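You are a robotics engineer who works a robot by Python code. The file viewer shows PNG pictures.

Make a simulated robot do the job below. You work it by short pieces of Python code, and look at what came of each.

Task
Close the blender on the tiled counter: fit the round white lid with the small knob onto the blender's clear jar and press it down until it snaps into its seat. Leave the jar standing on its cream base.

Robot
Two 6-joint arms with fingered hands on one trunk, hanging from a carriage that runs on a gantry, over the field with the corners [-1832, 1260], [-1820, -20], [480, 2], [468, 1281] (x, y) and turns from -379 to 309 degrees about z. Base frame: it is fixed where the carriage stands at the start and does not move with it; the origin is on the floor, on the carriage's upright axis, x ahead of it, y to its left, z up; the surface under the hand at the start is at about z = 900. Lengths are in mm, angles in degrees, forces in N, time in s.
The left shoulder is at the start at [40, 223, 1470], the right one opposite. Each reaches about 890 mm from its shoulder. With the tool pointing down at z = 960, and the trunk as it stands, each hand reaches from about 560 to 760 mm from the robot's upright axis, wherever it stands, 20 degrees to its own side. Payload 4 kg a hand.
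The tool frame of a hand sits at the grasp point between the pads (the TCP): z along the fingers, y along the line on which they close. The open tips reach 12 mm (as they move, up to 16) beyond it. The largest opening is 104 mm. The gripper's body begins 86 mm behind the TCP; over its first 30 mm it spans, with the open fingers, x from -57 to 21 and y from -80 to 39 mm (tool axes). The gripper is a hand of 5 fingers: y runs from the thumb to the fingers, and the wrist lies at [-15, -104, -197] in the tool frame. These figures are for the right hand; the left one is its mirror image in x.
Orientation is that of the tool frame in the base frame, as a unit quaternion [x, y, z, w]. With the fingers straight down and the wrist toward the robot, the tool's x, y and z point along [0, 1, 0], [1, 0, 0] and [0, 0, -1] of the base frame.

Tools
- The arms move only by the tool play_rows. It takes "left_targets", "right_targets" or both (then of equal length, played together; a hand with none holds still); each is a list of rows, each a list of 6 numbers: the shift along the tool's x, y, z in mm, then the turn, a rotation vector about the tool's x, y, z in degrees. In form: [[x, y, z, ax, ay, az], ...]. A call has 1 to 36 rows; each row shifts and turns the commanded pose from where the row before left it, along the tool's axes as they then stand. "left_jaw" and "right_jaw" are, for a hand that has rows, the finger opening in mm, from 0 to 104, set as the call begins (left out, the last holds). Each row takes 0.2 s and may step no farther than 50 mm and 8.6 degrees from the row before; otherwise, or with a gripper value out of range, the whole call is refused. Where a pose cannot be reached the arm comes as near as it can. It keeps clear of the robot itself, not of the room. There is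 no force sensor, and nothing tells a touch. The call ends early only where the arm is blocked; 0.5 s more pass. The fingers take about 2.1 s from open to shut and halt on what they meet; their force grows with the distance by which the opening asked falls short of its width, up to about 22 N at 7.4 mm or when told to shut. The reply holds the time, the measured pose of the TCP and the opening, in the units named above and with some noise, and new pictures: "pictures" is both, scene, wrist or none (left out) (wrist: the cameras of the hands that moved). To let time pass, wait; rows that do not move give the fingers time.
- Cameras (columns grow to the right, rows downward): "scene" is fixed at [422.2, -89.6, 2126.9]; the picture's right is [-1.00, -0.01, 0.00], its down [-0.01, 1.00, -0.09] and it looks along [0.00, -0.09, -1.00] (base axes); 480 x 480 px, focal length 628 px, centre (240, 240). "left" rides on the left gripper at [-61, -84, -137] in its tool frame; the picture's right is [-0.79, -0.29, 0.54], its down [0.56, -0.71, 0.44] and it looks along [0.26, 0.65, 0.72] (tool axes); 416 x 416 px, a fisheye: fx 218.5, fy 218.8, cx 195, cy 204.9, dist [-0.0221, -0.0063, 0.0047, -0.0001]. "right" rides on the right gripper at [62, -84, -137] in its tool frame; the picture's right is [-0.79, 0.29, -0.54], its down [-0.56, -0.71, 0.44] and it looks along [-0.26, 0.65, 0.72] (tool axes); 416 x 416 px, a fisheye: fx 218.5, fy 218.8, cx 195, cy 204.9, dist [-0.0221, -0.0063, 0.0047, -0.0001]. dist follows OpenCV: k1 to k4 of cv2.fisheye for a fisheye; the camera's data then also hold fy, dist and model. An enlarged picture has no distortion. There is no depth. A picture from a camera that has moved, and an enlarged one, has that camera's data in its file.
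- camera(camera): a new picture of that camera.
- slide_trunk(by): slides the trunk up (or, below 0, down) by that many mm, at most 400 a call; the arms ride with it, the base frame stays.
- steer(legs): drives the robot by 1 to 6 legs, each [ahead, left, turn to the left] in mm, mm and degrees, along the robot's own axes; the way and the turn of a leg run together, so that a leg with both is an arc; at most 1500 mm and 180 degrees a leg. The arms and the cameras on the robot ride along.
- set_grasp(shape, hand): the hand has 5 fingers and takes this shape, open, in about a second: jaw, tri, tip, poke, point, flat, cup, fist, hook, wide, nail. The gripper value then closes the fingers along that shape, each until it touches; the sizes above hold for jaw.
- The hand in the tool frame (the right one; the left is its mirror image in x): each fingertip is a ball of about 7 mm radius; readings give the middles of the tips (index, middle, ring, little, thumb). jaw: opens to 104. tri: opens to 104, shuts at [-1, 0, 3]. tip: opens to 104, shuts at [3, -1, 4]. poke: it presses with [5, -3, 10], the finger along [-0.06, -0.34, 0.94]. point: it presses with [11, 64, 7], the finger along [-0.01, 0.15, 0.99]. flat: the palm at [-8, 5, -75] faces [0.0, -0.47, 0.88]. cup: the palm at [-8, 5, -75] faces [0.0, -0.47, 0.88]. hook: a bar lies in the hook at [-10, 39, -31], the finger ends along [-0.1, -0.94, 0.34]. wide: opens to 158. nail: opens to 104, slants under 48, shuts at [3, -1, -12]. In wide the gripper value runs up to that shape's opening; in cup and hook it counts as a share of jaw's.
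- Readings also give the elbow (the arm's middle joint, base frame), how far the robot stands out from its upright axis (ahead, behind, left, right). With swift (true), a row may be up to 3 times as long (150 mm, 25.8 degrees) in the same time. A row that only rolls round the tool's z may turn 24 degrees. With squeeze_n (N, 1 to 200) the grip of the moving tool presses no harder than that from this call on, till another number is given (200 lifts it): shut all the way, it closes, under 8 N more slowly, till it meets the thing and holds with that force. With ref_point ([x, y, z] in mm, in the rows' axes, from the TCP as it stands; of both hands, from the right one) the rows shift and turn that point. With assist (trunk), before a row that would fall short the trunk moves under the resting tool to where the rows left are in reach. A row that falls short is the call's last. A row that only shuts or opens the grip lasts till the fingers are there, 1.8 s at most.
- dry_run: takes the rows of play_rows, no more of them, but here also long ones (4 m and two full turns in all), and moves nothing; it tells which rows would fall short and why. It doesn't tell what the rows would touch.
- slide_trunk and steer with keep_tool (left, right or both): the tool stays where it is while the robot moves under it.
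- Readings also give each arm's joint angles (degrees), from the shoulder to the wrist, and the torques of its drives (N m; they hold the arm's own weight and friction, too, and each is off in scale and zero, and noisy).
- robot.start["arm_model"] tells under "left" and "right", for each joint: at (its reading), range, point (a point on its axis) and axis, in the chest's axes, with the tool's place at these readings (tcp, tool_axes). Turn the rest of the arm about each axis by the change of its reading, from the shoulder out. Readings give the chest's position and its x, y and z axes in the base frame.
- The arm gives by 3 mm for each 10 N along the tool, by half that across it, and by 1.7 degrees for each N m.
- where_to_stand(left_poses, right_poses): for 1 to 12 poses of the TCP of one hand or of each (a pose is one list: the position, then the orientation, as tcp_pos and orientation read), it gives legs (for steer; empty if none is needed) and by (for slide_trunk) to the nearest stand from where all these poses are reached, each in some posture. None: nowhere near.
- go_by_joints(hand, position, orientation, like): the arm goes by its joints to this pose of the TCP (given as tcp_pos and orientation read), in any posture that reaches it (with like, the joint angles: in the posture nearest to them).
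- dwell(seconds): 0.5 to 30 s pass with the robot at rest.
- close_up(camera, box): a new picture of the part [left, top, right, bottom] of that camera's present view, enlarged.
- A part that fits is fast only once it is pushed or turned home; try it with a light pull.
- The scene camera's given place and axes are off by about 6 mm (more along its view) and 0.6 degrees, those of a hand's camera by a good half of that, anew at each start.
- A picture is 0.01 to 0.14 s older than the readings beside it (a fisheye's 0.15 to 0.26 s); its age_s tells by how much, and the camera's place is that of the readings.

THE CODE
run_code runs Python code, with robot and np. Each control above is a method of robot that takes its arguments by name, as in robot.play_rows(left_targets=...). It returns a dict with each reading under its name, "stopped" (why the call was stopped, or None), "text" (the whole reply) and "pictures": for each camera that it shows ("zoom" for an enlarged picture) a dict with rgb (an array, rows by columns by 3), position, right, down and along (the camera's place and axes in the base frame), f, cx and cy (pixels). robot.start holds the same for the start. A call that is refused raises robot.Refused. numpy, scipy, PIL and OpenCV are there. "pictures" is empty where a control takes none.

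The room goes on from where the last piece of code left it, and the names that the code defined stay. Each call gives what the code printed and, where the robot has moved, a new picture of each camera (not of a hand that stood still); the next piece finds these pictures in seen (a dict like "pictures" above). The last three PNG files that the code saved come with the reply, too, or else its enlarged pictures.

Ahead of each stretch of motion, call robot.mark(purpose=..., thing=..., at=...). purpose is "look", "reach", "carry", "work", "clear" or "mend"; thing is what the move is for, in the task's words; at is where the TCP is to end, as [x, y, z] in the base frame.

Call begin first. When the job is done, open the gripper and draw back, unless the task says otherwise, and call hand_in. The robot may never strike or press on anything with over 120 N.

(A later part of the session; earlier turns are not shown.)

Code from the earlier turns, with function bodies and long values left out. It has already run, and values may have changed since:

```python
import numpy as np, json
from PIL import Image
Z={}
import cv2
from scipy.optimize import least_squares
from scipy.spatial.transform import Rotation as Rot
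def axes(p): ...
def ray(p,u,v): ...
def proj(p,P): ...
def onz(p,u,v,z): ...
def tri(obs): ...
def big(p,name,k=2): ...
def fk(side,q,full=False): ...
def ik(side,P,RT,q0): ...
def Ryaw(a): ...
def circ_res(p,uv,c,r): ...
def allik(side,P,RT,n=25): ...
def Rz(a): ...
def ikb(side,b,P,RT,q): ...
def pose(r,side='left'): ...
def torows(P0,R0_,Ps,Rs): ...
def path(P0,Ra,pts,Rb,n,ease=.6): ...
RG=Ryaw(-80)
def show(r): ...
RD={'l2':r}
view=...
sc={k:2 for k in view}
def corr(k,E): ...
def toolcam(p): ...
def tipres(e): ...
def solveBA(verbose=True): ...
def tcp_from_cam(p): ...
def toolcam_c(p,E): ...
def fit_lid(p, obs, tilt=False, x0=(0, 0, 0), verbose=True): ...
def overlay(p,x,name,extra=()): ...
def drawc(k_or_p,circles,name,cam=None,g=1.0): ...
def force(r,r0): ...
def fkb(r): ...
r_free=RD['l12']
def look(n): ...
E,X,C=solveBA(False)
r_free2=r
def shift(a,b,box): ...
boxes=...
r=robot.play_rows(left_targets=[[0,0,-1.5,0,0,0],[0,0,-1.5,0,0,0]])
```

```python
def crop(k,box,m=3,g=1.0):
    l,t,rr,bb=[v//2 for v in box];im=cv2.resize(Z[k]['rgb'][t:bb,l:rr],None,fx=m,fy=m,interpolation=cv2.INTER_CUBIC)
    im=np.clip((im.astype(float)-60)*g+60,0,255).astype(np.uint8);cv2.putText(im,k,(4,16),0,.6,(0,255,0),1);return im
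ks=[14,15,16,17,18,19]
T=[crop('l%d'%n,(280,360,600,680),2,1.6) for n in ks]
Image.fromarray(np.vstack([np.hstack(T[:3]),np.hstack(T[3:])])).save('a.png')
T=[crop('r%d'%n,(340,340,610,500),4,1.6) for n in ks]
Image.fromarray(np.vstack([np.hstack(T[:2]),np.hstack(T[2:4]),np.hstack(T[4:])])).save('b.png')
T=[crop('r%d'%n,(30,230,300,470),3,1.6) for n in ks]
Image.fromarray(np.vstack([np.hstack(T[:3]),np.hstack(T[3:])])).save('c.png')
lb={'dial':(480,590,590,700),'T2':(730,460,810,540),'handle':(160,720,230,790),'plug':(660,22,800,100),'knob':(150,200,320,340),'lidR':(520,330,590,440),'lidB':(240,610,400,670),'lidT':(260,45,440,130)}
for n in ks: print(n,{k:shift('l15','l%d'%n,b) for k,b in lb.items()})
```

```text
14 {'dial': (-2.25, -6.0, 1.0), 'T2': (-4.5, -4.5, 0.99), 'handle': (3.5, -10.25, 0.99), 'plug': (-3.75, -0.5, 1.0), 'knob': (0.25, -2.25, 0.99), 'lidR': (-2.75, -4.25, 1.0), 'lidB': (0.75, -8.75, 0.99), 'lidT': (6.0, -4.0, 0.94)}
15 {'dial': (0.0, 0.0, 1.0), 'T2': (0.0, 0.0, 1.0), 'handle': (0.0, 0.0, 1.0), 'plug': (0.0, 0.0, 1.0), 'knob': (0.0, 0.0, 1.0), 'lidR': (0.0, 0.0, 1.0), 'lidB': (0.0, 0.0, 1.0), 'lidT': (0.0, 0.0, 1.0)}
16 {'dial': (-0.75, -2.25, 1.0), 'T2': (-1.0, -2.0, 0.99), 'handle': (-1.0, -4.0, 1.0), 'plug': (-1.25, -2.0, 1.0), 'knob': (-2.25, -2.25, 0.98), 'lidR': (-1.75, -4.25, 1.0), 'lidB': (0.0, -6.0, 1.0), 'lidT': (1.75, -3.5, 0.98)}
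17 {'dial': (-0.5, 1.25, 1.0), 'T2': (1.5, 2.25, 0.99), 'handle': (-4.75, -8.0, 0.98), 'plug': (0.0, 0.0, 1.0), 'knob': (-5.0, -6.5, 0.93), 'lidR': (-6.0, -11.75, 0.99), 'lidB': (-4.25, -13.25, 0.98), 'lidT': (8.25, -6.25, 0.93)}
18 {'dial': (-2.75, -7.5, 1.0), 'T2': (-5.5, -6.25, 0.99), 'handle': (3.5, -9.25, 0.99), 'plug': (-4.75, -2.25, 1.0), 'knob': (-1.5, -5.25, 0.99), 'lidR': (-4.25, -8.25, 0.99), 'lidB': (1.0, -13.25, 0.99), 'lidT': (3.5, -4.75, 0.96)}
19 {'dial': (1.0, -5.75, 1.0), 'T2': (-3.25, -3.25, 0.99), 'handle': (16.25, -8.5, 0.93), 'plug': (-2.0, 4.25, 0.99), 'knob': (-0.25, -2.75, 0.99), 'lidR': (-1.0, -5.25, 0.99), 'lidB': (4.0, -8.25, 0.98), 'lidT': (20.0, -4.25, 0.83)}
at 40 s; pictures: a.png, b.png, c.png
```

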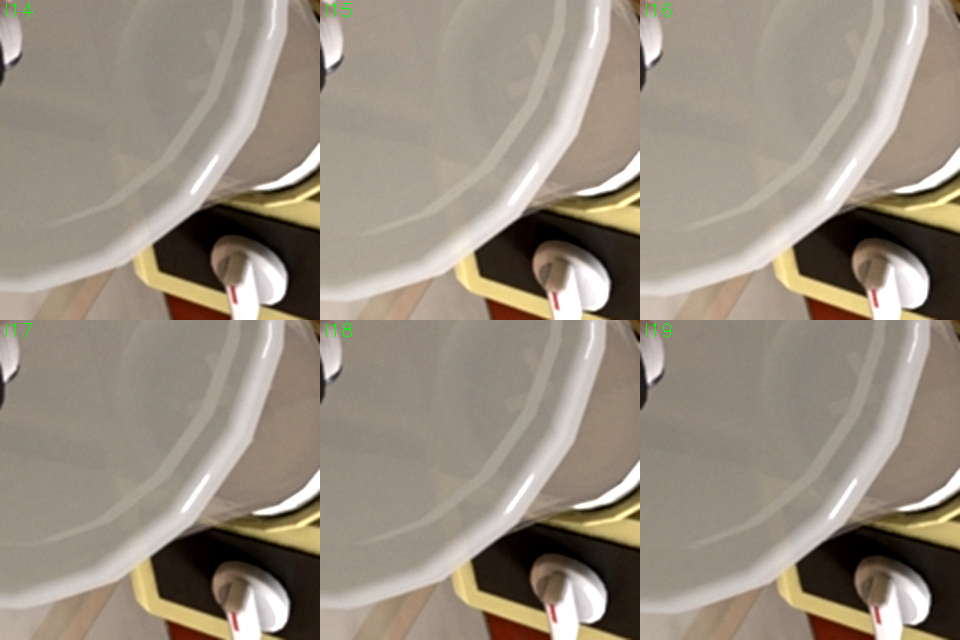

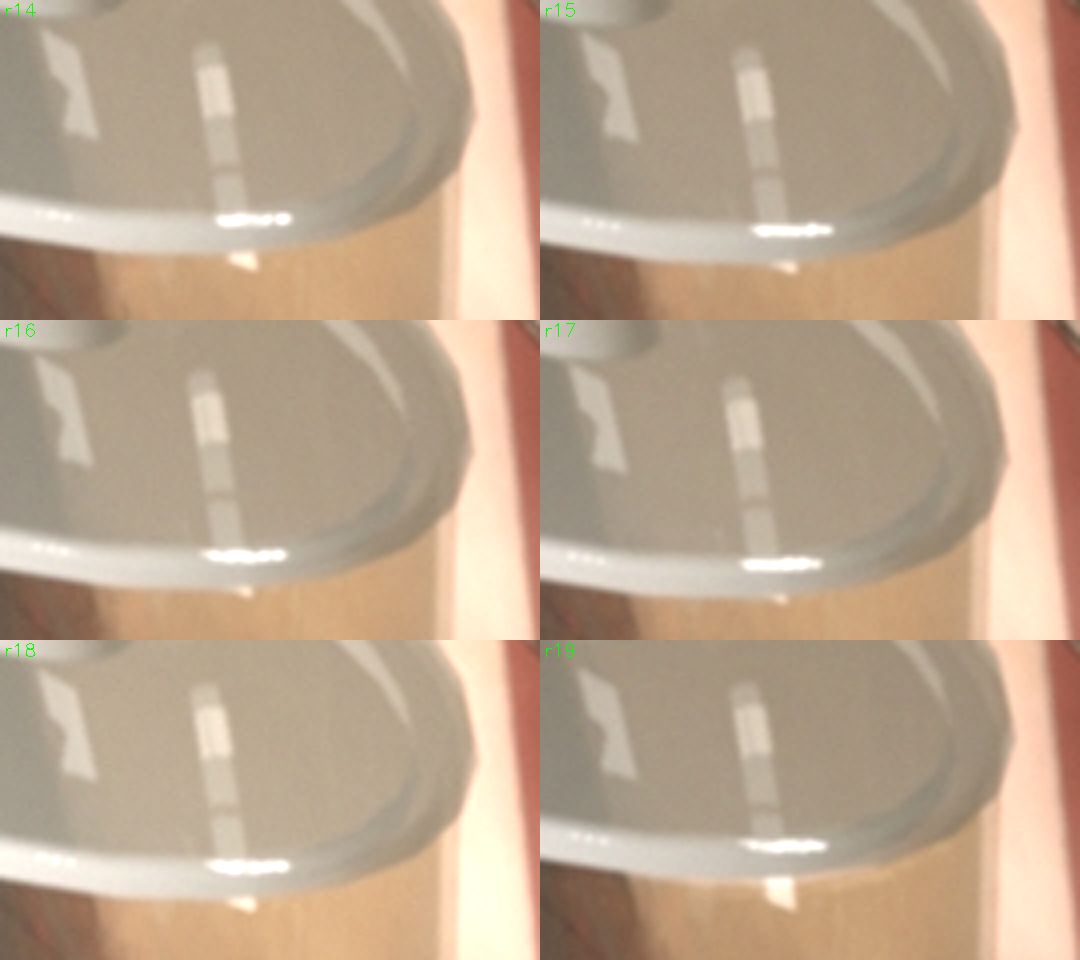

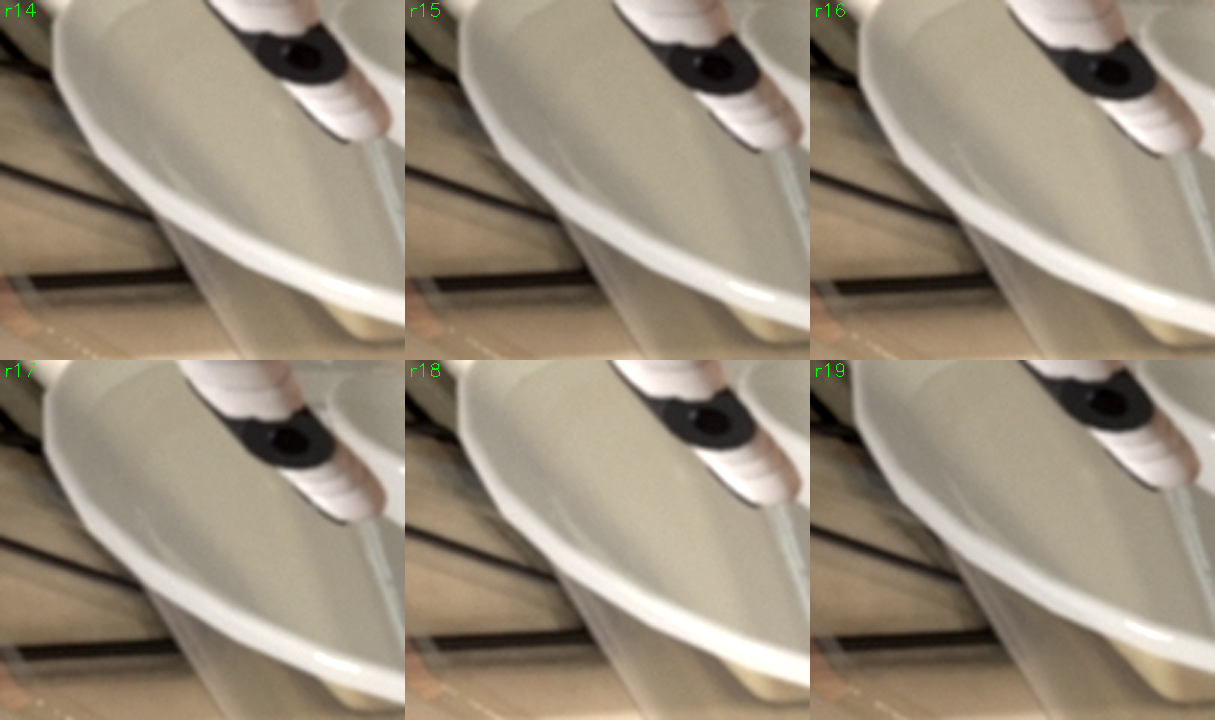

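```python
cam=corr('r15',E);c=np.r_[C['rim'][:2],1255.]
def near3d(uv):
    th=np.linspace(0,2*np.pi,360);P=c+69*np.c_[np.cos(th),np.sin(th),0*th];return P[np.argmin(np.linalg.norm(proj(cam,P)*2-uv,axis=1))]
f3={'front':near3d((465,458)),'left':near3d((68,265)),'right':near3d((577,395)),'knob':c+[-17,-7,15]}
for a in('r13','r14','r16','r17','r18','r19'):
    sh={k:np.array(shift('r15',a,boxes[k])[:2]) for k in list(f3)+['wall','hub']};st=(sh['wall']+sh['hub'])/2
    def f(x):
        Rl=Rot.from_rotvec(np.radians([x[3],x[4],0])).as_matrix()
        return np.r_[np.concatenate([(proj(cam,c+Rl@(P-c)+x[:3])[0]-proj(cam,P)[0])*2-(sh[k]-st) for k,P in f3.items()]),x[0]/.5]
    o=least_squares(f,np.zeros(5));print(a,np.round(o.x,2),np.round(np.abs(o.fun).max(),1))
for n in (12,13,14,15,16,17,18,19):
    rr=RD['l%d'%n];print(n,np.round((np.array(rr['left_tcp_pos'])+fkb(rr)+tcp_from_cam(Z['l%d'%n])[0])/3,1),force(rr,RD['l19']))
```

```text
r13 [-0.01 -1.75  4.92 -3.    0.49] 1.1
r14 [-0.    0.23  1.09 -0.74  0.56] 0.6
r16 [-0.03  0.23 -0.05  0.02 -0.13] 0.2
r17 [-0.16  0.5  -0.15  0.03 -0.17] 0.8
r18 [ 0.01  0.01  0.81 -0.08  0.  ] 0.6
r19 [-0.11  0.35  5.56 -0.23  0.09] 0.4
12 [ 519.  -311.3 1296.1] [0.2 0.1 0.5]
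13 [ 521.8 -312.4 1279.7] [ 1.1 -0.8 -5.2]
14 [ 520.9 -310.4 1275.8] [ 0.2  0.5 -0. ]
15 [ 520.7 -311.1 1273.8] [  1.2  -3.8 -13.2]
16 [ 520.4 -310.8 1273.6] [  2.5  -6.7 -26.4]
17 [ 521.  -309.6 1273.4] [  4.9  -9.5 -48.5]
18 [ 520.7 -309.7 1276.3] [-0.8  2.7  2.9]
19 [ 521.1 -310.  1280.3] [0. 0. 0.]
at 40 s; pictures: none, as the robot has not moved
```

```python
def lidstate(a):
    sh={k:np.array(shift('r15',a,boxes[k])[:2]) for k in list(f3)+['wall','hub']};st=(sh['wall']+sh['hub'])/2
    def f(x):
        Rl=Rot.from_rotvec(np.radians([x[3],x[4],0])).as_matrix()
        return np.r_[np.concatenate([(proj(cam,c+Rl@(P-c)+x[:3])[0]-proj(cam,P)[0])*2-(sh[k]-st) for k,P in f3.items()]),x[0]/.5]
    o=least_squares(f,np.zeros(5));print(a,'dx dy dz rx ry',np.round(o.x,2),np.round(np.abs(o.fun).max(),1))
robot.mark(purpose='mend',thing='round white lid',at=[521,-310.5,1274])
r=robot.play_rows(left_targets=[[0,.3,3,0,0,0],[0,0,3,0,0,0],[0,-.4,1.8,0,0,0]]);show(r);print('F',force(r,RD['l19']),fkb(r))
look(20);lidstate('r20')
```

```text
{'stopped': None, 'clock': 41.1, 'left_tcp_pos': [522.4, -309.8, 1274.9], 'left_orientation': [0.996, 0.087, 0.0, 0.002], 'left_finger_gap': 33.2, 'left_shape': 'tri', 'left_fingertips': [[-7.1, 21.8, 3.3], [9.8, 22.1, 4.0], [26.8, -4.3, -65.1], [43.0, -6.4, -71.8], [0.1, -24.3, 1.8]], 'left_joint angles': [47.6, -11.1, 0.0, 66.2, -6.3, -76.9, -2.9], 'left_joint torques': [20.55, -1.5, -0.1, 4.95, -0.84, 0.31, -0.03], 'left_elbow': [394.3, 70.7, 1373.1], "left joints allow a turn about the tool's z of": [60.0, -80.0], 'chest position': [150.0, 316.8, 1579.8]}
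F [ 0.5  0.4 -2.5] [ 521.3 -310.5 1274.8]
[ 520.1 -310.6 1274.6]
r20 dx dy dz rx ry [-0.06  0.08 -0.23 -0.13 -0.23] 0.3
at 41 s; pictures: scene, left, a.png, b.png
```

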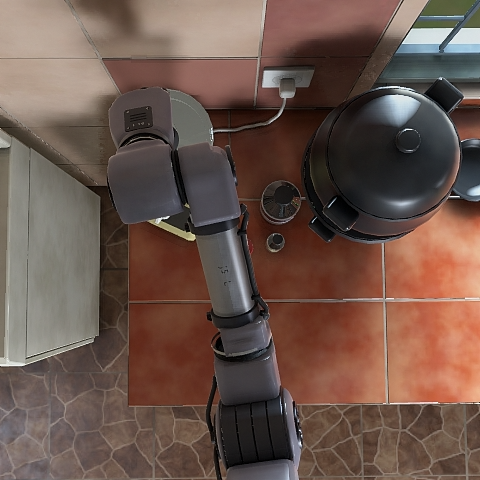

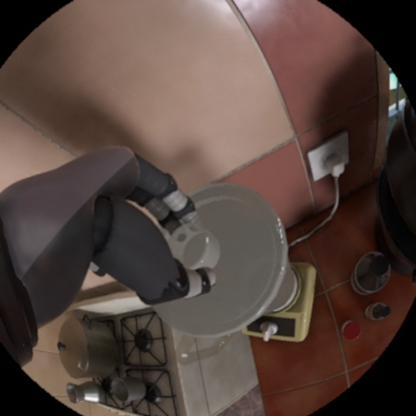

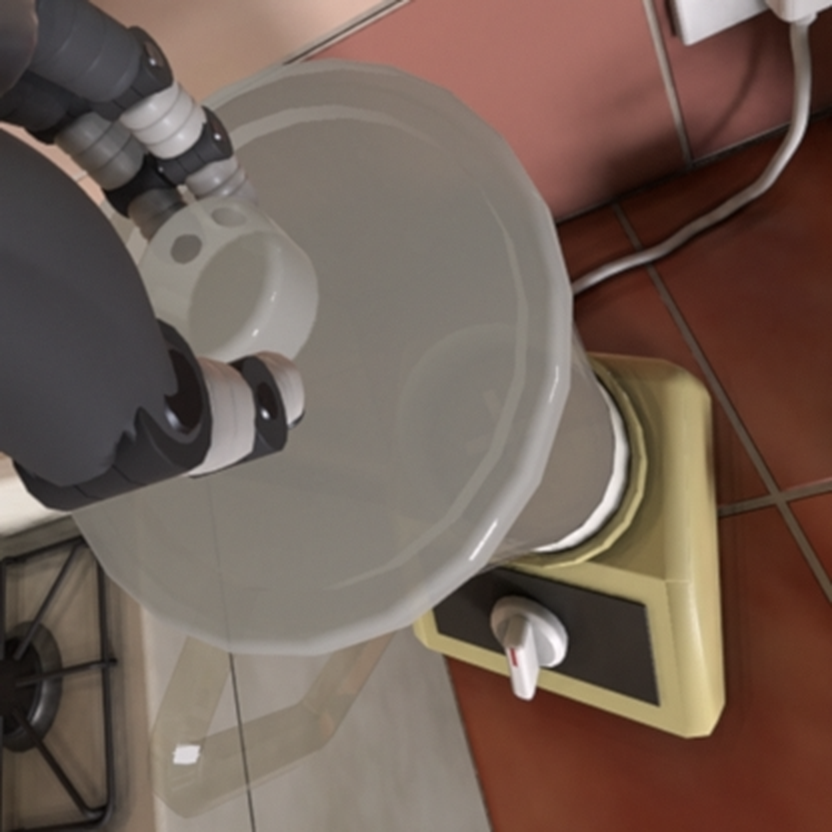

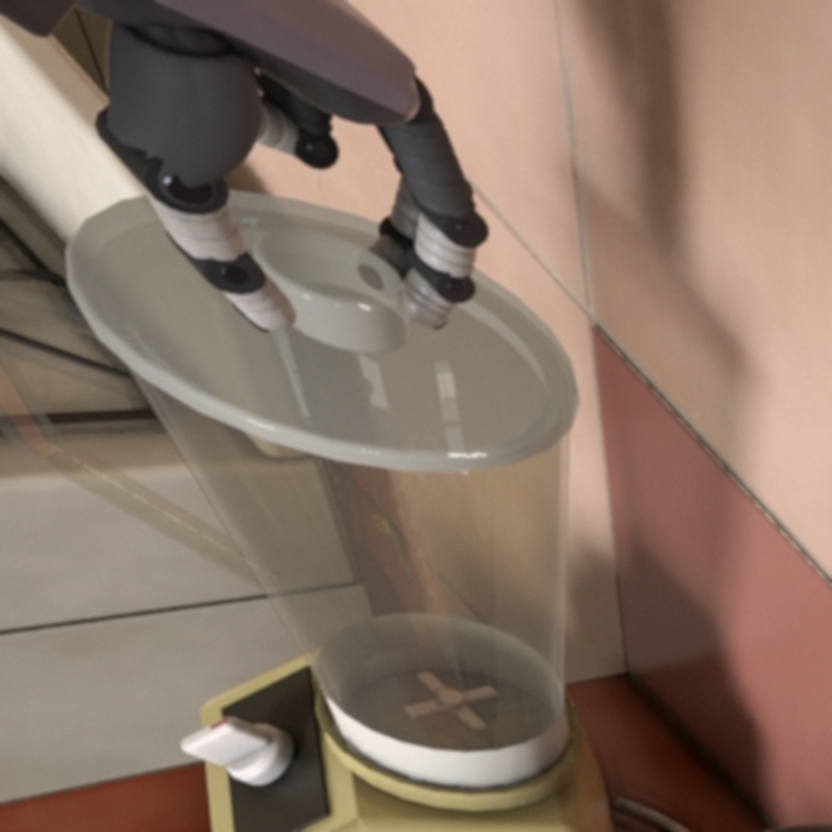

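```python
robot.mark(purpose='work',thing='round white lid',at=[521,-310.5,1273])
prof=[4,6,7,7,6,5,3,2]
r=robot.play_rows(left_targets=[[-.025*d,-.335*d,d,0,0,0] for d in prof]);show(r);print('F',force(r,RD['l19']),fkb(r))
look(21);lidstate('r21')
```

```text
{'stopped': 'stopped in row 8 (left hand): the arm was blocked; the commanded pose is now the measured one', 'clock': 43.2, 'left_tcp_pos': [520.3, -306.1, 1273.7], 'left_orientation': [0.996, 0.089, -0.001, 0.012], 'left_finger_gap': 34.3, 'left_shape': 'tri', 'left_fingertips': [[-8.1, 23.2, 4.3], [9.8, 22.7, 4.3], [26.8, -4.3, -65.1], [43.0, -6.4, -71.8], [1.0, -23.1, 1.7]], 'left_joint angles': [46.1, -11.3, 0.0, 68.8, -6.4, -77.0, -2.9], 'left_joint torques': [17.59, -2.34, -0.12, 3.68, -0.54, -0.19, 0.02], 'left_elbow': [390.2, 75.4, 1365.2], "left joints allow a turn about the tool's z of": [60.0, -80.0], 'chest position': [150.2, 316.5, 1577.6]}
F [-0.8  0.9 -5.7] [ 520.1 -306.9 1273.3]
[ 519.5 -307.1 1275.2]
r21 dx dy dz rx ry [-0.14  1.57  1.23 -0.84 -1.34] 1.8
at 43 s; pictures: scene, left, a.png, b.png
```

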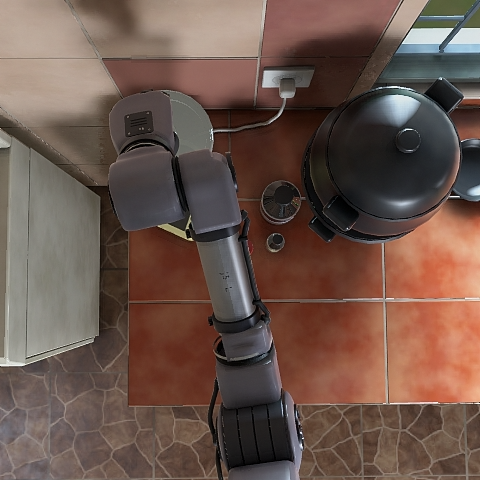

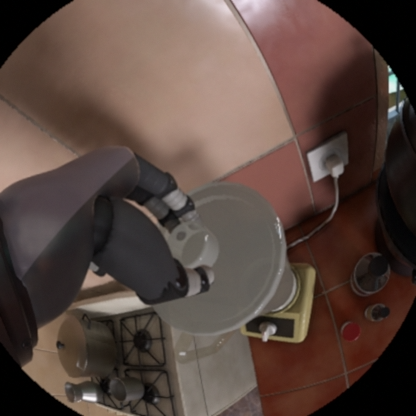

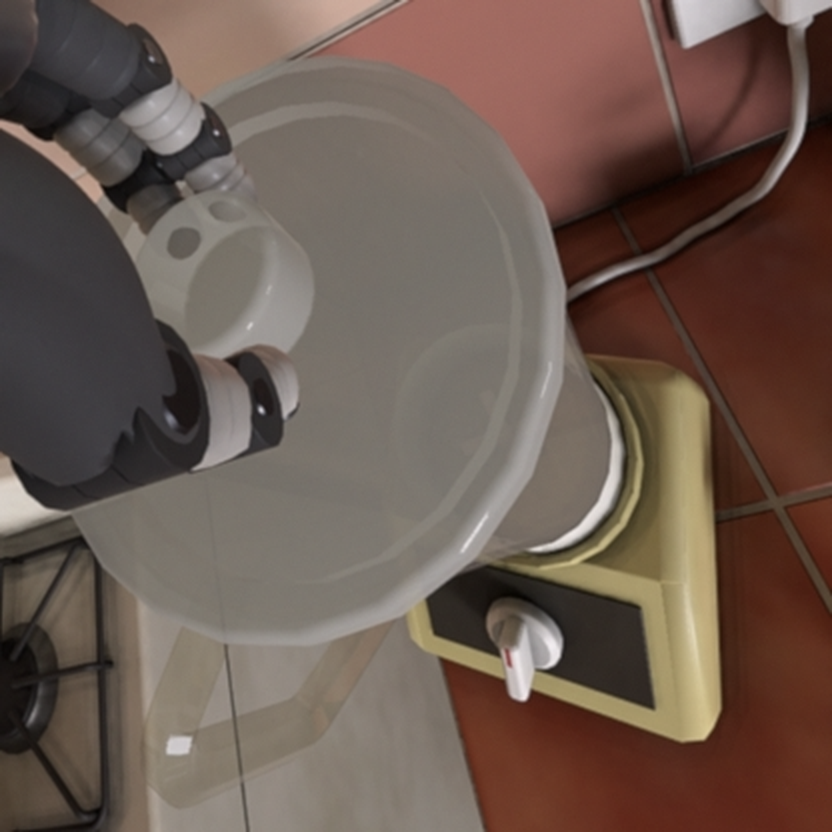

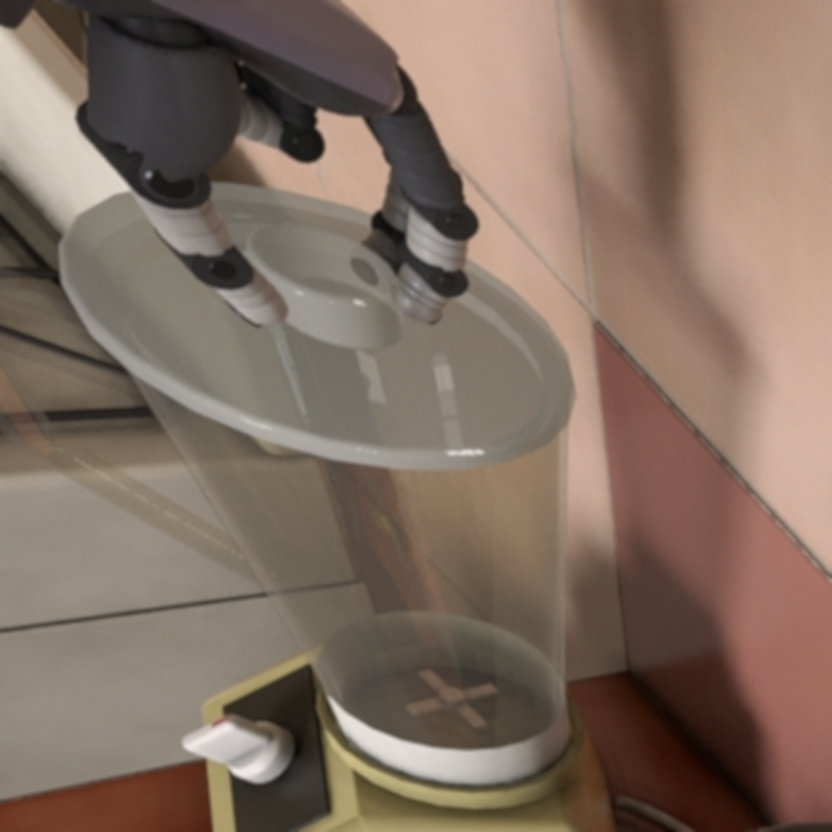

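```python
bx={'jarR':(545,490,590,600),'jarL':(170,440,280,600),'handle':(24,400,110,470),'hl':(420,355,470,420),'collar':(340,735,540,800),'dial':boxes['dial'],'wall':boxes['wall'],'stove':(24,560,160,660),**{k:boxes[k] for k in('front','left','right','knob')},'back':(230,175,380,225)}
for a in('r20','r21'):print(a,{k:shift('r15',a,b) for k,b in bx.items()})
T=[crop('r%d'%n,(20,160,620,500),3,1.5) for n in (20,21)]
Image.fromarray(np.vstack(T)).save('a.png')
for n in (14,19,20,21):
    Pm,Rm=tcp_from_cam(Z['l%d'%n]);print(n,np.round(Pm,1),np.round(Rot.from_matrix(RG.T@Rm).as_rotvec(degrees=True),2),np.round(Rot.from_matrix(RG.T@pose(RD['l%d'%n])[1]).as_rotvec(degrees=True),2))
import glob;print(sorted(glob.glob('*scene*'))[-8:])
```

```text
r20 {'jarR': (-0.25, -1.25, 1.0), 'jarL': (-0.5, -0.75, 0.99), 'handle': (-2.25, -1.0, 1.0), 'hl': (-1.0, -2.5, 0.99), 'collar': (0.5, -0.75, 1.0), 'dial': (0.25, -1.0, 1.0), 'wall': (0.0, -1.25, 1.0), 'stove': (-3.5, -0.5, 1.0), 'front': (0.5, 0.0, 0.99), 'left': (0.0, -0.25, 1.0), 'right': (0.25, -0.5, 1.0), 'knob': (0.0, -0.25, 1.0), 'back': (-0.25, -0.75, 1.0)}
r21 {'jarR': (-0.75, -3.5, 1.0), 'jarL': (-1.25, -2.5, 0.98), 'handle': (-4.25, -3.25, 0.99), 'hl': (-3.5, -9.5, 0.99), 'collar': (1.75, -2.75, 1.0), 'dial': (1.5, -3.25, 1.0), 'wall': (1.0, -4.5, 0.98), 'stove': (-2.0, -2.5, 0.99), 'front': (-1.25, -2.75, 0.96), 'left': (-6.75, -6.25, 0.94), 'right': (-2.75, -5.5, 1.0), 'knob': (-5.25, -4.25, 0.99), 'back': (-3.75, -8.75, 0.99)}
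14 [ 520.5 -310.1 1275.5] [-0.03  0.03  0.05] [-0.11 -0.01  0.02]
19 [ 519.9 -310.6 1280.2] [-0.19  0.11  0.05] [-0.11 -0.01  0.13]
20 [ 520.1 -310.6 1274.6] [-0.14  0.08  0.07] [-0.23 -0.02  0.02]
21 [ 519.5 -307.1 1275.2] [-1.26 -0.23 -0.15] [-1.36 -0.23 -0.21]
[]
at 43 s; pictures: a.png
```

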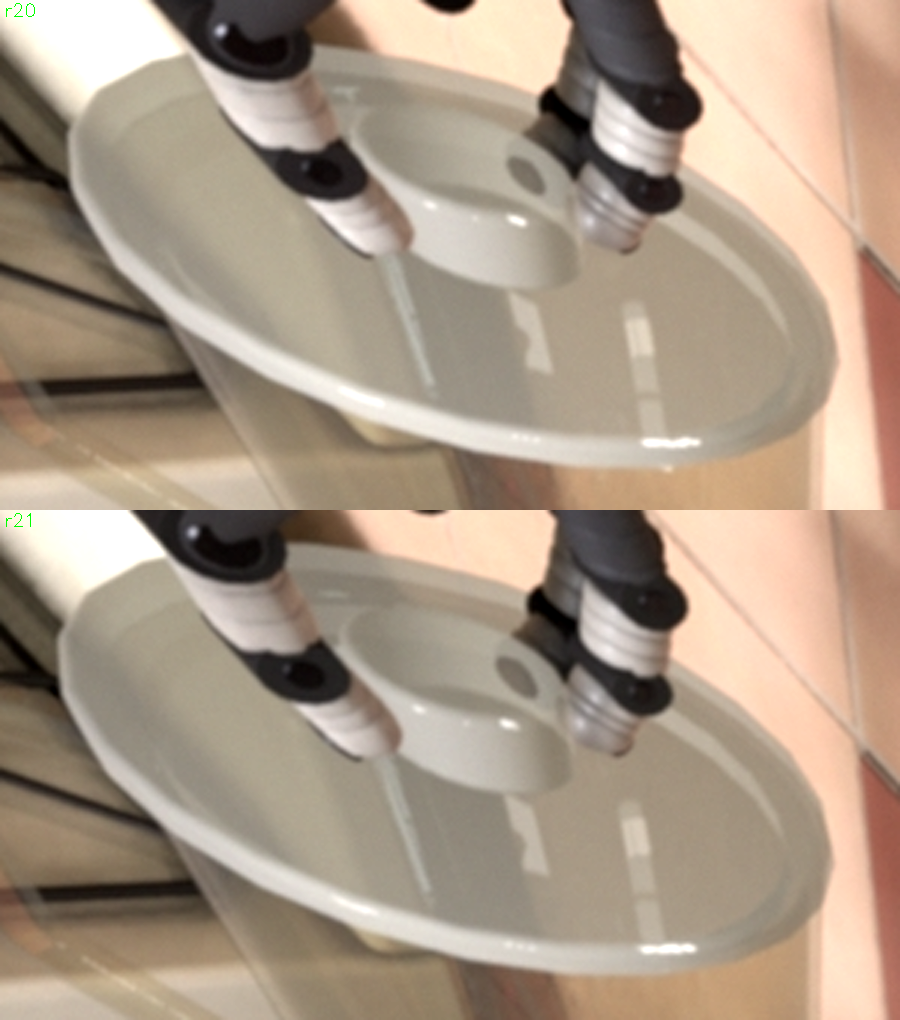

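```python
robot.mark(purpose='mend',thing='round white lid',at=[520.7,-310.5,1274])
r=robot.play_rows(left_targets=[[.3,2.2,0,.6,.1,.08,],[.3,2.2,0,.6,.1,.08]]);show(r);print('F',force(r,RD['l19']),fkb(r))
look(22);lidstate('r22')
Pm,Rm=tcp_from_cam(Z['l22']);print(np.round(Pm,1),np.round(Rot.from_matrix(RG.T@Rm).as_rotvec(degrees=True),2))
print({k:shift('r15','r22',b) for k,b in bx.items()})
```

```text
{'stopped': None, 'clock': 44.1, 'left_tcp_pos': [521.1, -310.4, 1274.7], 'left_orientation': [0.996, 0.084, 0.0, 0.001], 'left_finger_gap': 32.5, 'left_shape': 'tri', 'left_fingertips': [[-7.0, 21.8, 2.9], [10.5, 20.9, 4.5], [26.8, -4.3, -65.1], [43.0, -6.4, -71.8], [0.6, -24.7, 2.5]], 'left_joint angles': [47.7, -11.0, 0.0, 66.0, -6.1, -77.0, -3.1], 'left_joint torques': [19.08, -1.16, -0.04, 3.42, -0.44, 0.35, -0.03], 'left_elbow': [396.0, 69.6, 1373.8], "left joints allow a turn about the tool's z of": [60.0, -80.0], 'chest position': [149.2, 316.8, 1579.4]}
F [ 0.6 -2.  -6.7] [ 521.  -310.2 1273.9]
[ 519.8 -311.  1274.7]
r22 dx dy dz rx ry [-0.08  0.73  0.21 -0.09 -0.34] 0.5
[ 519.8 -311.  1274.7] [-0.12  0.03  0.22]
{'jarR': (-1.5, -2.0, 1.0), 'jarL': (-2.0, -1.0, 0.99), 'handle': (-5.0, -1.75, 1.0), 'hl': (-3.0, -4.0, 0.99), 'collar': (-0.5, -1.0, 1.0), 'dial': (-0.75, -1.25, 1.0), 'wall': (-0.75, -2.25, 0.99), 'stove': (-5.25, -0.75, 1.0), 'front': (-2.25, -1.0, 0.98), 'left': (-4.25, -2.25, 0.98), 'right': (-2.25, -1.5, 1.0), 'knob': (-3.25, -1.5, 0.99), 'back': (-0.75, -1.75, 0.99)}
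at 44 s; pictures: scene, left, a.png, b.png
```

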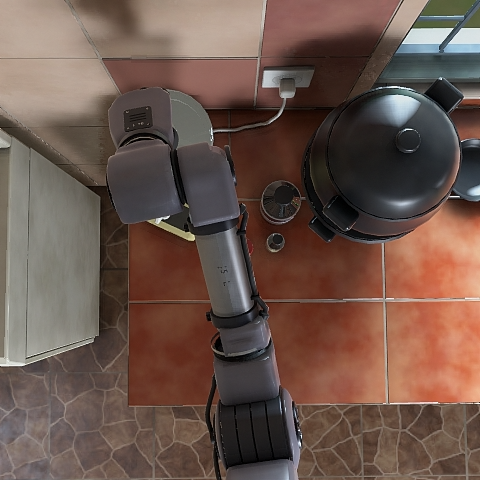

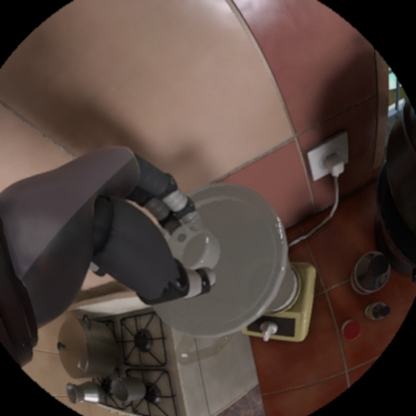

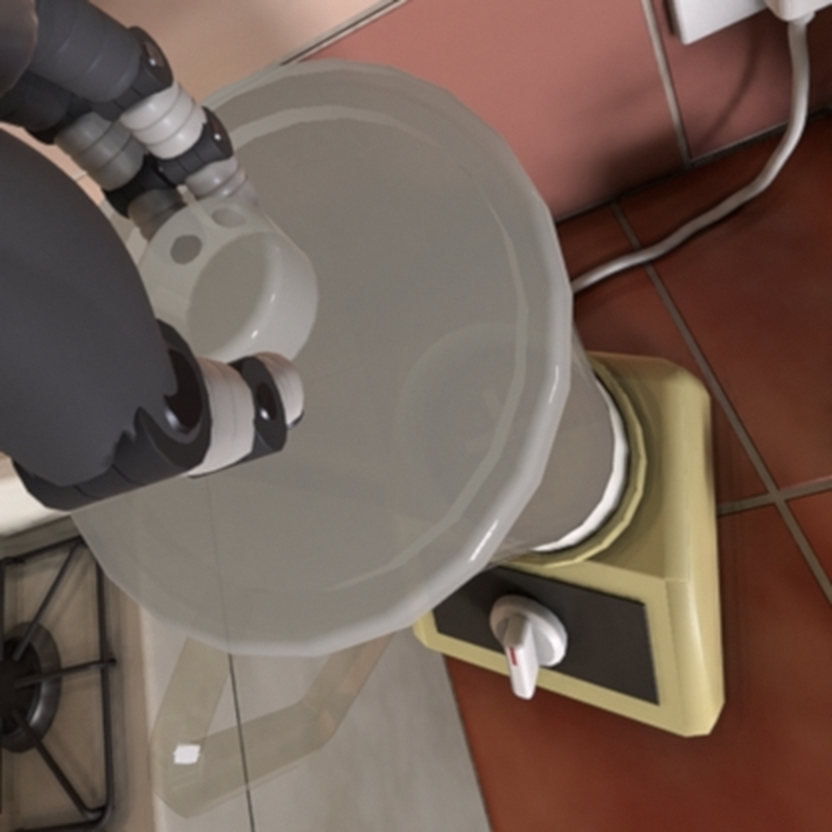

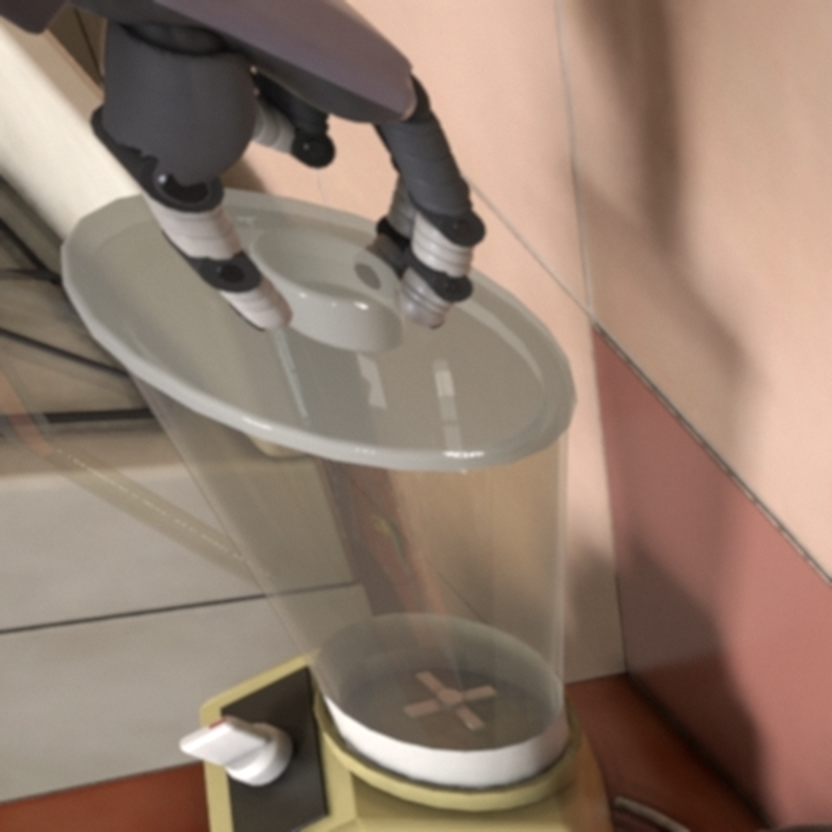

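```python
robot.mark(purpose='work',thing='round white lid',at=[520.7,-310.5,1276])
r=robot.play_rows(left_targets=[[0,.4,-3,0,0,0],[0,.2,-2.4,0,0,0],[0,0,-1.4,0,0,0]]);show(r);print('F',force(r,RD['l19']),fkb(r))
look(23);lidstate('r23')
Pm,Rm=tcp_from_cam(Z['l23']);print(np.round(Pm,1),np.round(Rot.from_matrix(RG.T@Rm).as_rotvec(degrees=True),2))
print({k:shift('r15','r23',b) for k,b in bx.items()})
for n in (14,18,19,20,22,23): print(n,{k:shift('l20','l%d'%n,b)[:2] for k,b in lb.items()})
```

```text
{'stopped': None, 'clock': 44.9, 'left_tcp_pos': [520.7, -309.7, 1274.0], 'left_orientation': [0.996, 0.084, 0.0, 0.0], 'left_finger_gap': 31.1, 'left_shape': 'tri', 'left_fingertips': [[-7.0, 22.1, 4.0], [10.0, 22.4, 3.7], [26.8, -4.3, -65.1], [43.0, -6.4, -71.8], [0.6, -24.7, 2.5]], 'left_joint angles': [47.8, -11.1, 0.0, 66.3, -6.1, -77.5, -3.1], 'left_joint torques': [22.96, -2.72, 0.0, 5.98, -0.88, 0.54, 0.08], 'left_elbow': [391.9, 68.1, 1375.6], "left joints allow a turn about the tool's z of": [60.0, -80.0], 'chest position': [149.0, 317.0, 1579.3]}
F [-0.6  0.9  1. ] [ 519.6 -309.5 1275.9]
[ 519.9 -308.1 1276.5]
r23 dx dy dz rx ry [-0.12  0.96  0.77 -0.46 -0.62] 0.8
[ 519.9 -308.1 1276.5] [-0.07 -0.01  0.26]
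{'jarR': (-1.5, -2.5, 1.0), 'jarL': (-2.0, -1.25, 0.99), 'handle': (-5.0, -2.0, 0.99), 'hl': (-3.5, -5.25, 0.99), 'collar': (0.0, -1.25, 1.0), 'dial': (-0.5, -1.5, 1.0), 'wall': (-0.5, -2.75, 0.99), 'stove': (0.25, -1.75, 1.0), 'front': (-2.25, -2.0, 0.97), 'left': (-5.25, -3.5, 0.97), 'right': (-2.5, -3.5, 1.0), 'knob': (-4.25, -2.75, 0.99), 'back': (-3.0, -4.5, 0.99)}
14 {'dial': (0.0, -2.25), 'T2': (-1.25, -1.25), 'handle': (1.75, -9.0), 'plug': (-0.75, 1.5), 'knob': (1.0, -0.25), 'lidR': (-1.75, -2.5), 'lidB': (-0.5, -3.25), 'lidT': (6.0, -1.0)}
18 {'dial': (-0.5, -3.75), 'T2': (-2.25, -3.0), 'handle': (1.75, -8.25), 'plug': (-1.75, -0.25), 'knob': (-0.75, -3.25), 'lidR': (-3.5, -6.0), 'lidB': (0.0, -7.75), 'lidT': (3.25, -1.75)}
19 {'dial': (3.5, -2.0), 'T2': (0.0, 0.0), 'handle': (14.25, -7.5), 'plug': (0.75, 6.25), 'knob': (0.25, -0.5), 'lidR': (0.0, -3.25), 'lidB': (4.75, -3.25), 'lidT': (20.0, -1.25)}
20 {'dial': (0.0, 0.0), 'T2': (0.0, 0.0), 'handle': (0.0, 0.0), 'plug': (0.0, 0.0), 'knob': (0.0, 0.0), 'lidR': (0.0, 0.0), 'lidB': (0.0, 0.0), 'lidT': (0.0, 0.0)}
22 {'dial': (-0.5, -1.0), 'T2': (-1.5, -1.5), 'handle': (0.25, -0.25), 'plug': (-1.75, -1.0), 'knob': (-0.25, 0.25), 'lidR': (0.0, 0.25), 'lidB': (-1.0, 1.25), 'lidT': (-3.0, 0.25)}
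23 {'dial': (-1.25, -6.0), 'T2': (-4.5, -6.25), 'handle': (5.25, -4.5), 'plug': (-5.5, -2.5), 'knob': (2.75, -1.25), 'lidR': (0.75, 0.0), 'lidB': (0.75, -2.5), 'lidT': (-2.25, -1.0)}
at 45 s; pictures: scene, a.png, b.png
```

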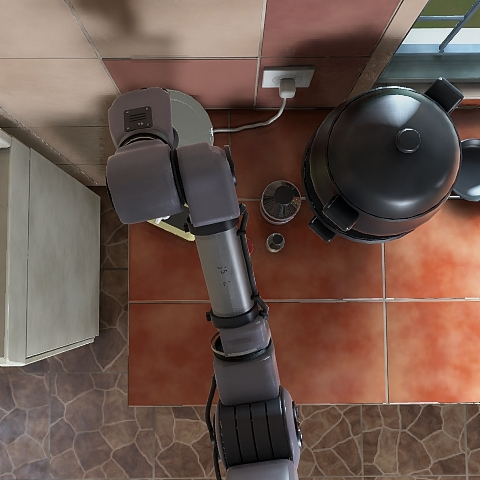

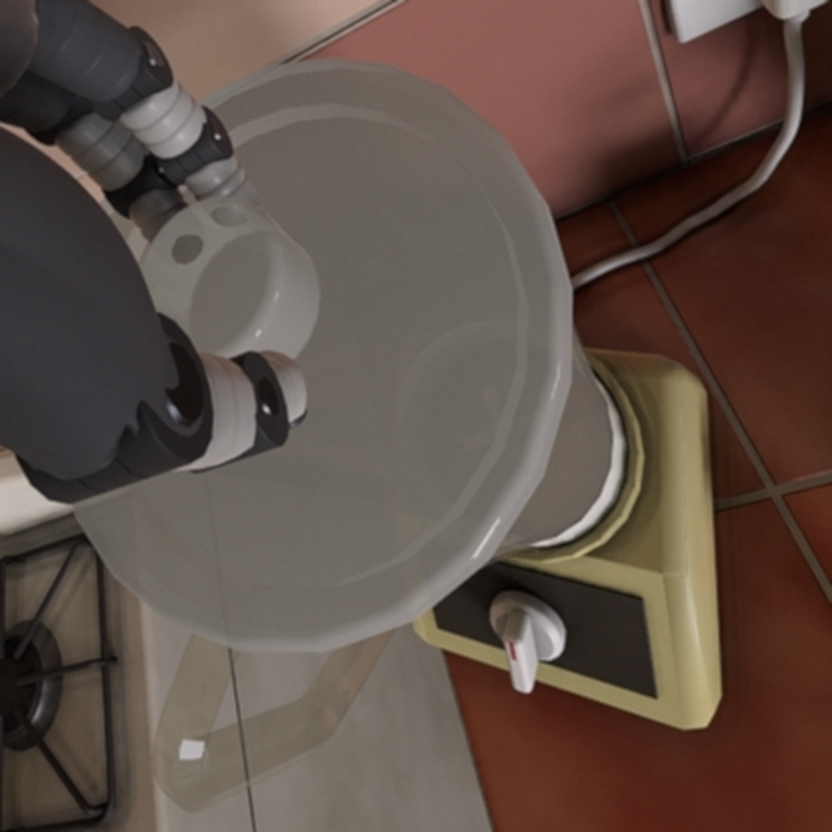

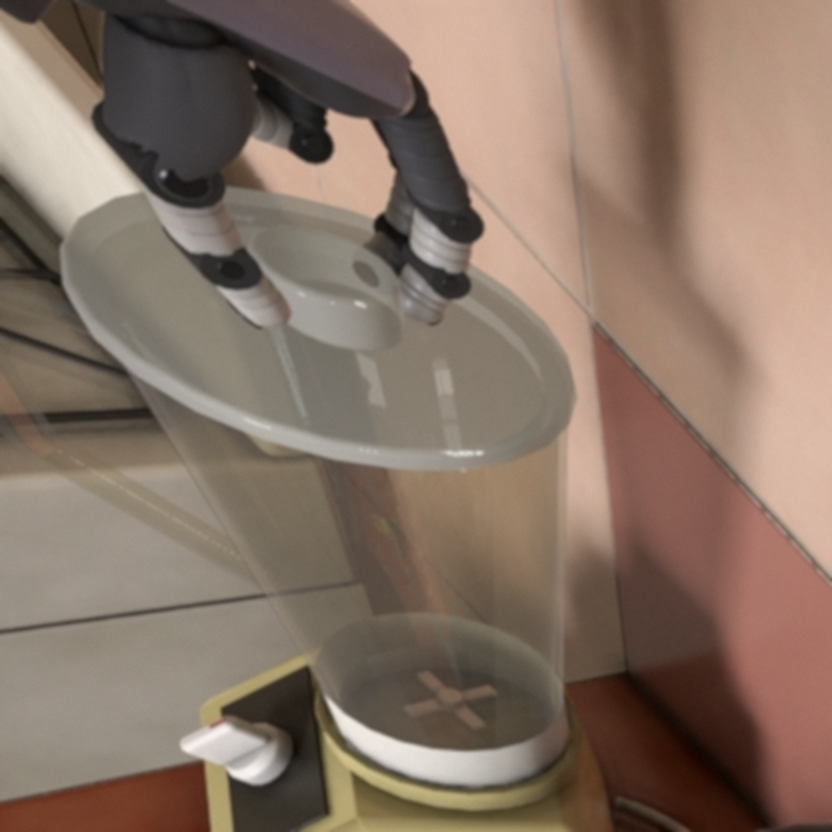

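```python
hb={'palm':(250,24,400,110),'thumbk':(130,140,240,220),'fingk':(420,190,500,255),'thumbd':(190,240,270,295),'fingd':(420,258,490,310),'knob':boxes['knob'],'right':boxes['right'],'left':boxes['left'],'front':boxes['front'],'wall':boxes['wall']}
for a in('r14','r19','r18','r20','r15','r22','r23'):
    sh={k:np.array(shift('r20',a,b)[:2]) for k,b in hb.items()}
    print(a,'lid-wall',sh['knob']-sh['wall'],{k:(sh[k]-sh['knob']).tolist() for k in('palm','thumbk','fingk','thumbd','fingd')},'F',force(RD['l'+a[1:]],RD['l19']))
for i in range(3):
    Z['t%d'%i]=robot.close_up(camera='right',box=[8,85,68,145])['pictures']['zoom'];lidstate('t%d'%i)
```

```text
r14 lid-wall [-2.5  -4.25] {'palm': [-1.75, -3.5], 'thumbk': [0.0, -2.5], 'fingk': [-0.5, -1.5], 'thumbd': [-1.0, -3.0], 'fingd': [-0.25, -1.25]} F [ 0.2  0.5 -0. ]
r19 lid-wall [ -4.5  -14.75] {'palm': [-2.75, -6.25], 'thumbk': [-3.75, -4.25], 'fingk': [0.25, -1.5], 'thumbd': [-2.5, -2.75], 'fingd': [0.5, -0.5]} F [0. 0. 0.]
r18 lid-wall [-0.25 -2.75] {'palm': [-3.0, -1.75], 'thumbk': [-1.75, -1.5], 'fingk': [-1.5, -0.5], 'thumbd': [-0.75, -1.5], 'fingd': [-1.0, -0.25]} F [-0.8  2.7  2.9]
r20 lid-wall [0. 0.] {'palm': [0.0, 0.0], 'thumbk': [0.0, 0.0], 'fingk': [0.0, 0.0], 'thumbd': [0.0, 0.0], 'fingd': [0.0, 0.0]} F [ 0.5  0.4 -2.5]
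r15 lid-wall [ 0. -1.] {'palm': [2.75, 1.0], 'thumbk': [3.25, 0.25], 'fingk': [1.5, 0.25], 'thumbd': [1.25, -0.25], 'fingd': [1.25, 0.25]} F [  1.2  -3.8 -13.2]
r22 lid-wall [-2.  0.] {'palm': [-1.25, -0.5], 'thumbk': [-2.0, -0.5], 'fingk': [0.0, 0.25], 'thumbd': [-1.5, -0.25], 'fingd': [0.0, 0.25]} F [ 0.6 -2.  -6.7]
r23 lid-wall [-3.5  -0.75] {'palm': [-1.5, -4.25], 'thumbk': [0.75, -3.0], 'fingk': [-0.25, -1.75], 'thumbd': [0.25, -2.5], 'fingd': [-0.25, -1.5]} F [-0.6  0.9  1. ]
t0 dx dy dz rx ry [-0.12  0.96  0.77 -0.46 -0.62] 0.8
t1 dx dy dz rx ry [-0.12  0.96  0.77 -0.46 -0.62] 0.8
t2 dx dy dz rx ry [-0.12  0.96  0.77 -0.46 -0.62] 0.8
at 45 s; pictures: 125_zoom.png, 126_zoom.png, 127_zoom.png
```

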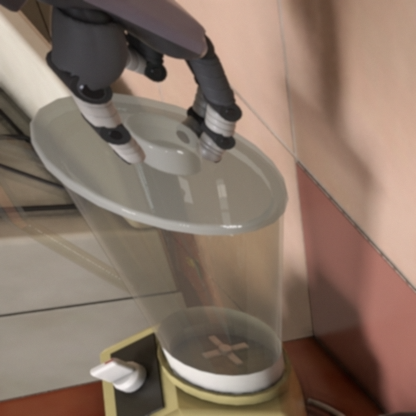

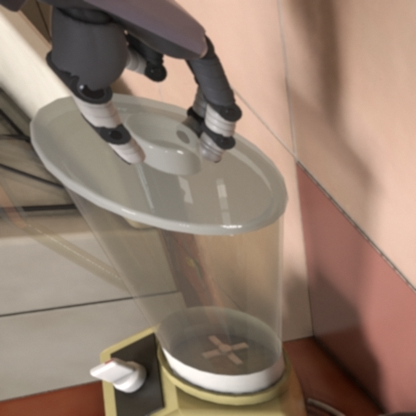

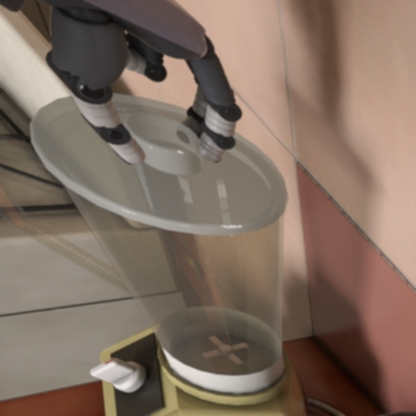

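```python
robot.mark(purpose='work',thing='round white lid',at=[520.5,-310,1276])
r=robot.play_rows(left_targets=[[0,.6,-1.1,0,0,0]]);show(r);print('F',force(r,RD['l19']),fkb(r))
look(24);lidstate('r24')
sh={k:np.array(shift('r23','r24',b)[:2]) for k,b in {**hb,'hub':boxes['hub'],'back':bx['back'],'jarR':bx['jarR']}.items()};print(sh)
print({k:shift('l23','l24',b)[:2] for k,b in lb.items()})
```

```text
{'stopped': None, 'clock': 45.3, 'left_tcp_pos': [521.3, -311.1, 1278.2], 'left_orientation': [0.996, 0.084, 0.0, 0.0], 'left_finger_gap': 29.7, 'left_shape': 'tri', 'left_fingertips': [[-8.7, 22.4, 3.6], [10.0, 22.4, 3.7], [26.8, -4.3, -65.1], [43.0, -6.4, -71.8], [0.0, -24.0, 3.2]], 'left_joint angles': [48.1, -11.1, 0.0, 66.1, -6.1, -77.6, -3.1], 'left_joint torques': [23.33, -2.41, 0.05, 6.14, -0.82, 0.55, 0.04], 'left_elbow': [394.5, 71.3, 1373.9], "left joints allow a turn about the tool's z of": [60.0, -80.0], 'chest position': [149.0, 317.0, 1579.4]}
F [-0.6  1.   1.3] [ 519.8 -310.4 1278. ]
[ 520.1 -309.4 1277.6]
r24 dx dy dz rx ry [-0.15  0.36  1.68 -0.53 -0.12] 0.9
{'palm': array([ 1., -4.]), 'thumbk': array([ 1.25, -3.5 ]), 'fingk': array([ 1.  , -3.25]), 'thumbd': array([ 1.5, -3. ]), 'fingd': array([ 1.25, -3.  ]), 'knob': array([ 1.  , -3.25]), 'right': array([ 1.  , -3.25]), 'left': array([ 1.5 , -1.75]), 'front': array([ 0.5 , -3.25]), 'wall': array([0., 0.]), 'hub': array([-0.75, -0.25]), 'back': array([-0.25, -2.25]), 'jarR': array([-0.5,  0. ])}
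{'dial': (1.75, 3.0), 'T2': (1.5, 3.0), 'handle': (3.75, 4.0), 'plug': (1.5, 3.5), 'knob': (0.25, -0.25), 'lidR': (0.25, 0.25), 'lidB': (3.25, -1.0), 'lidT': (10.0, -1.0)}
at 45 s; pictures: scene, a.png, b.png
```

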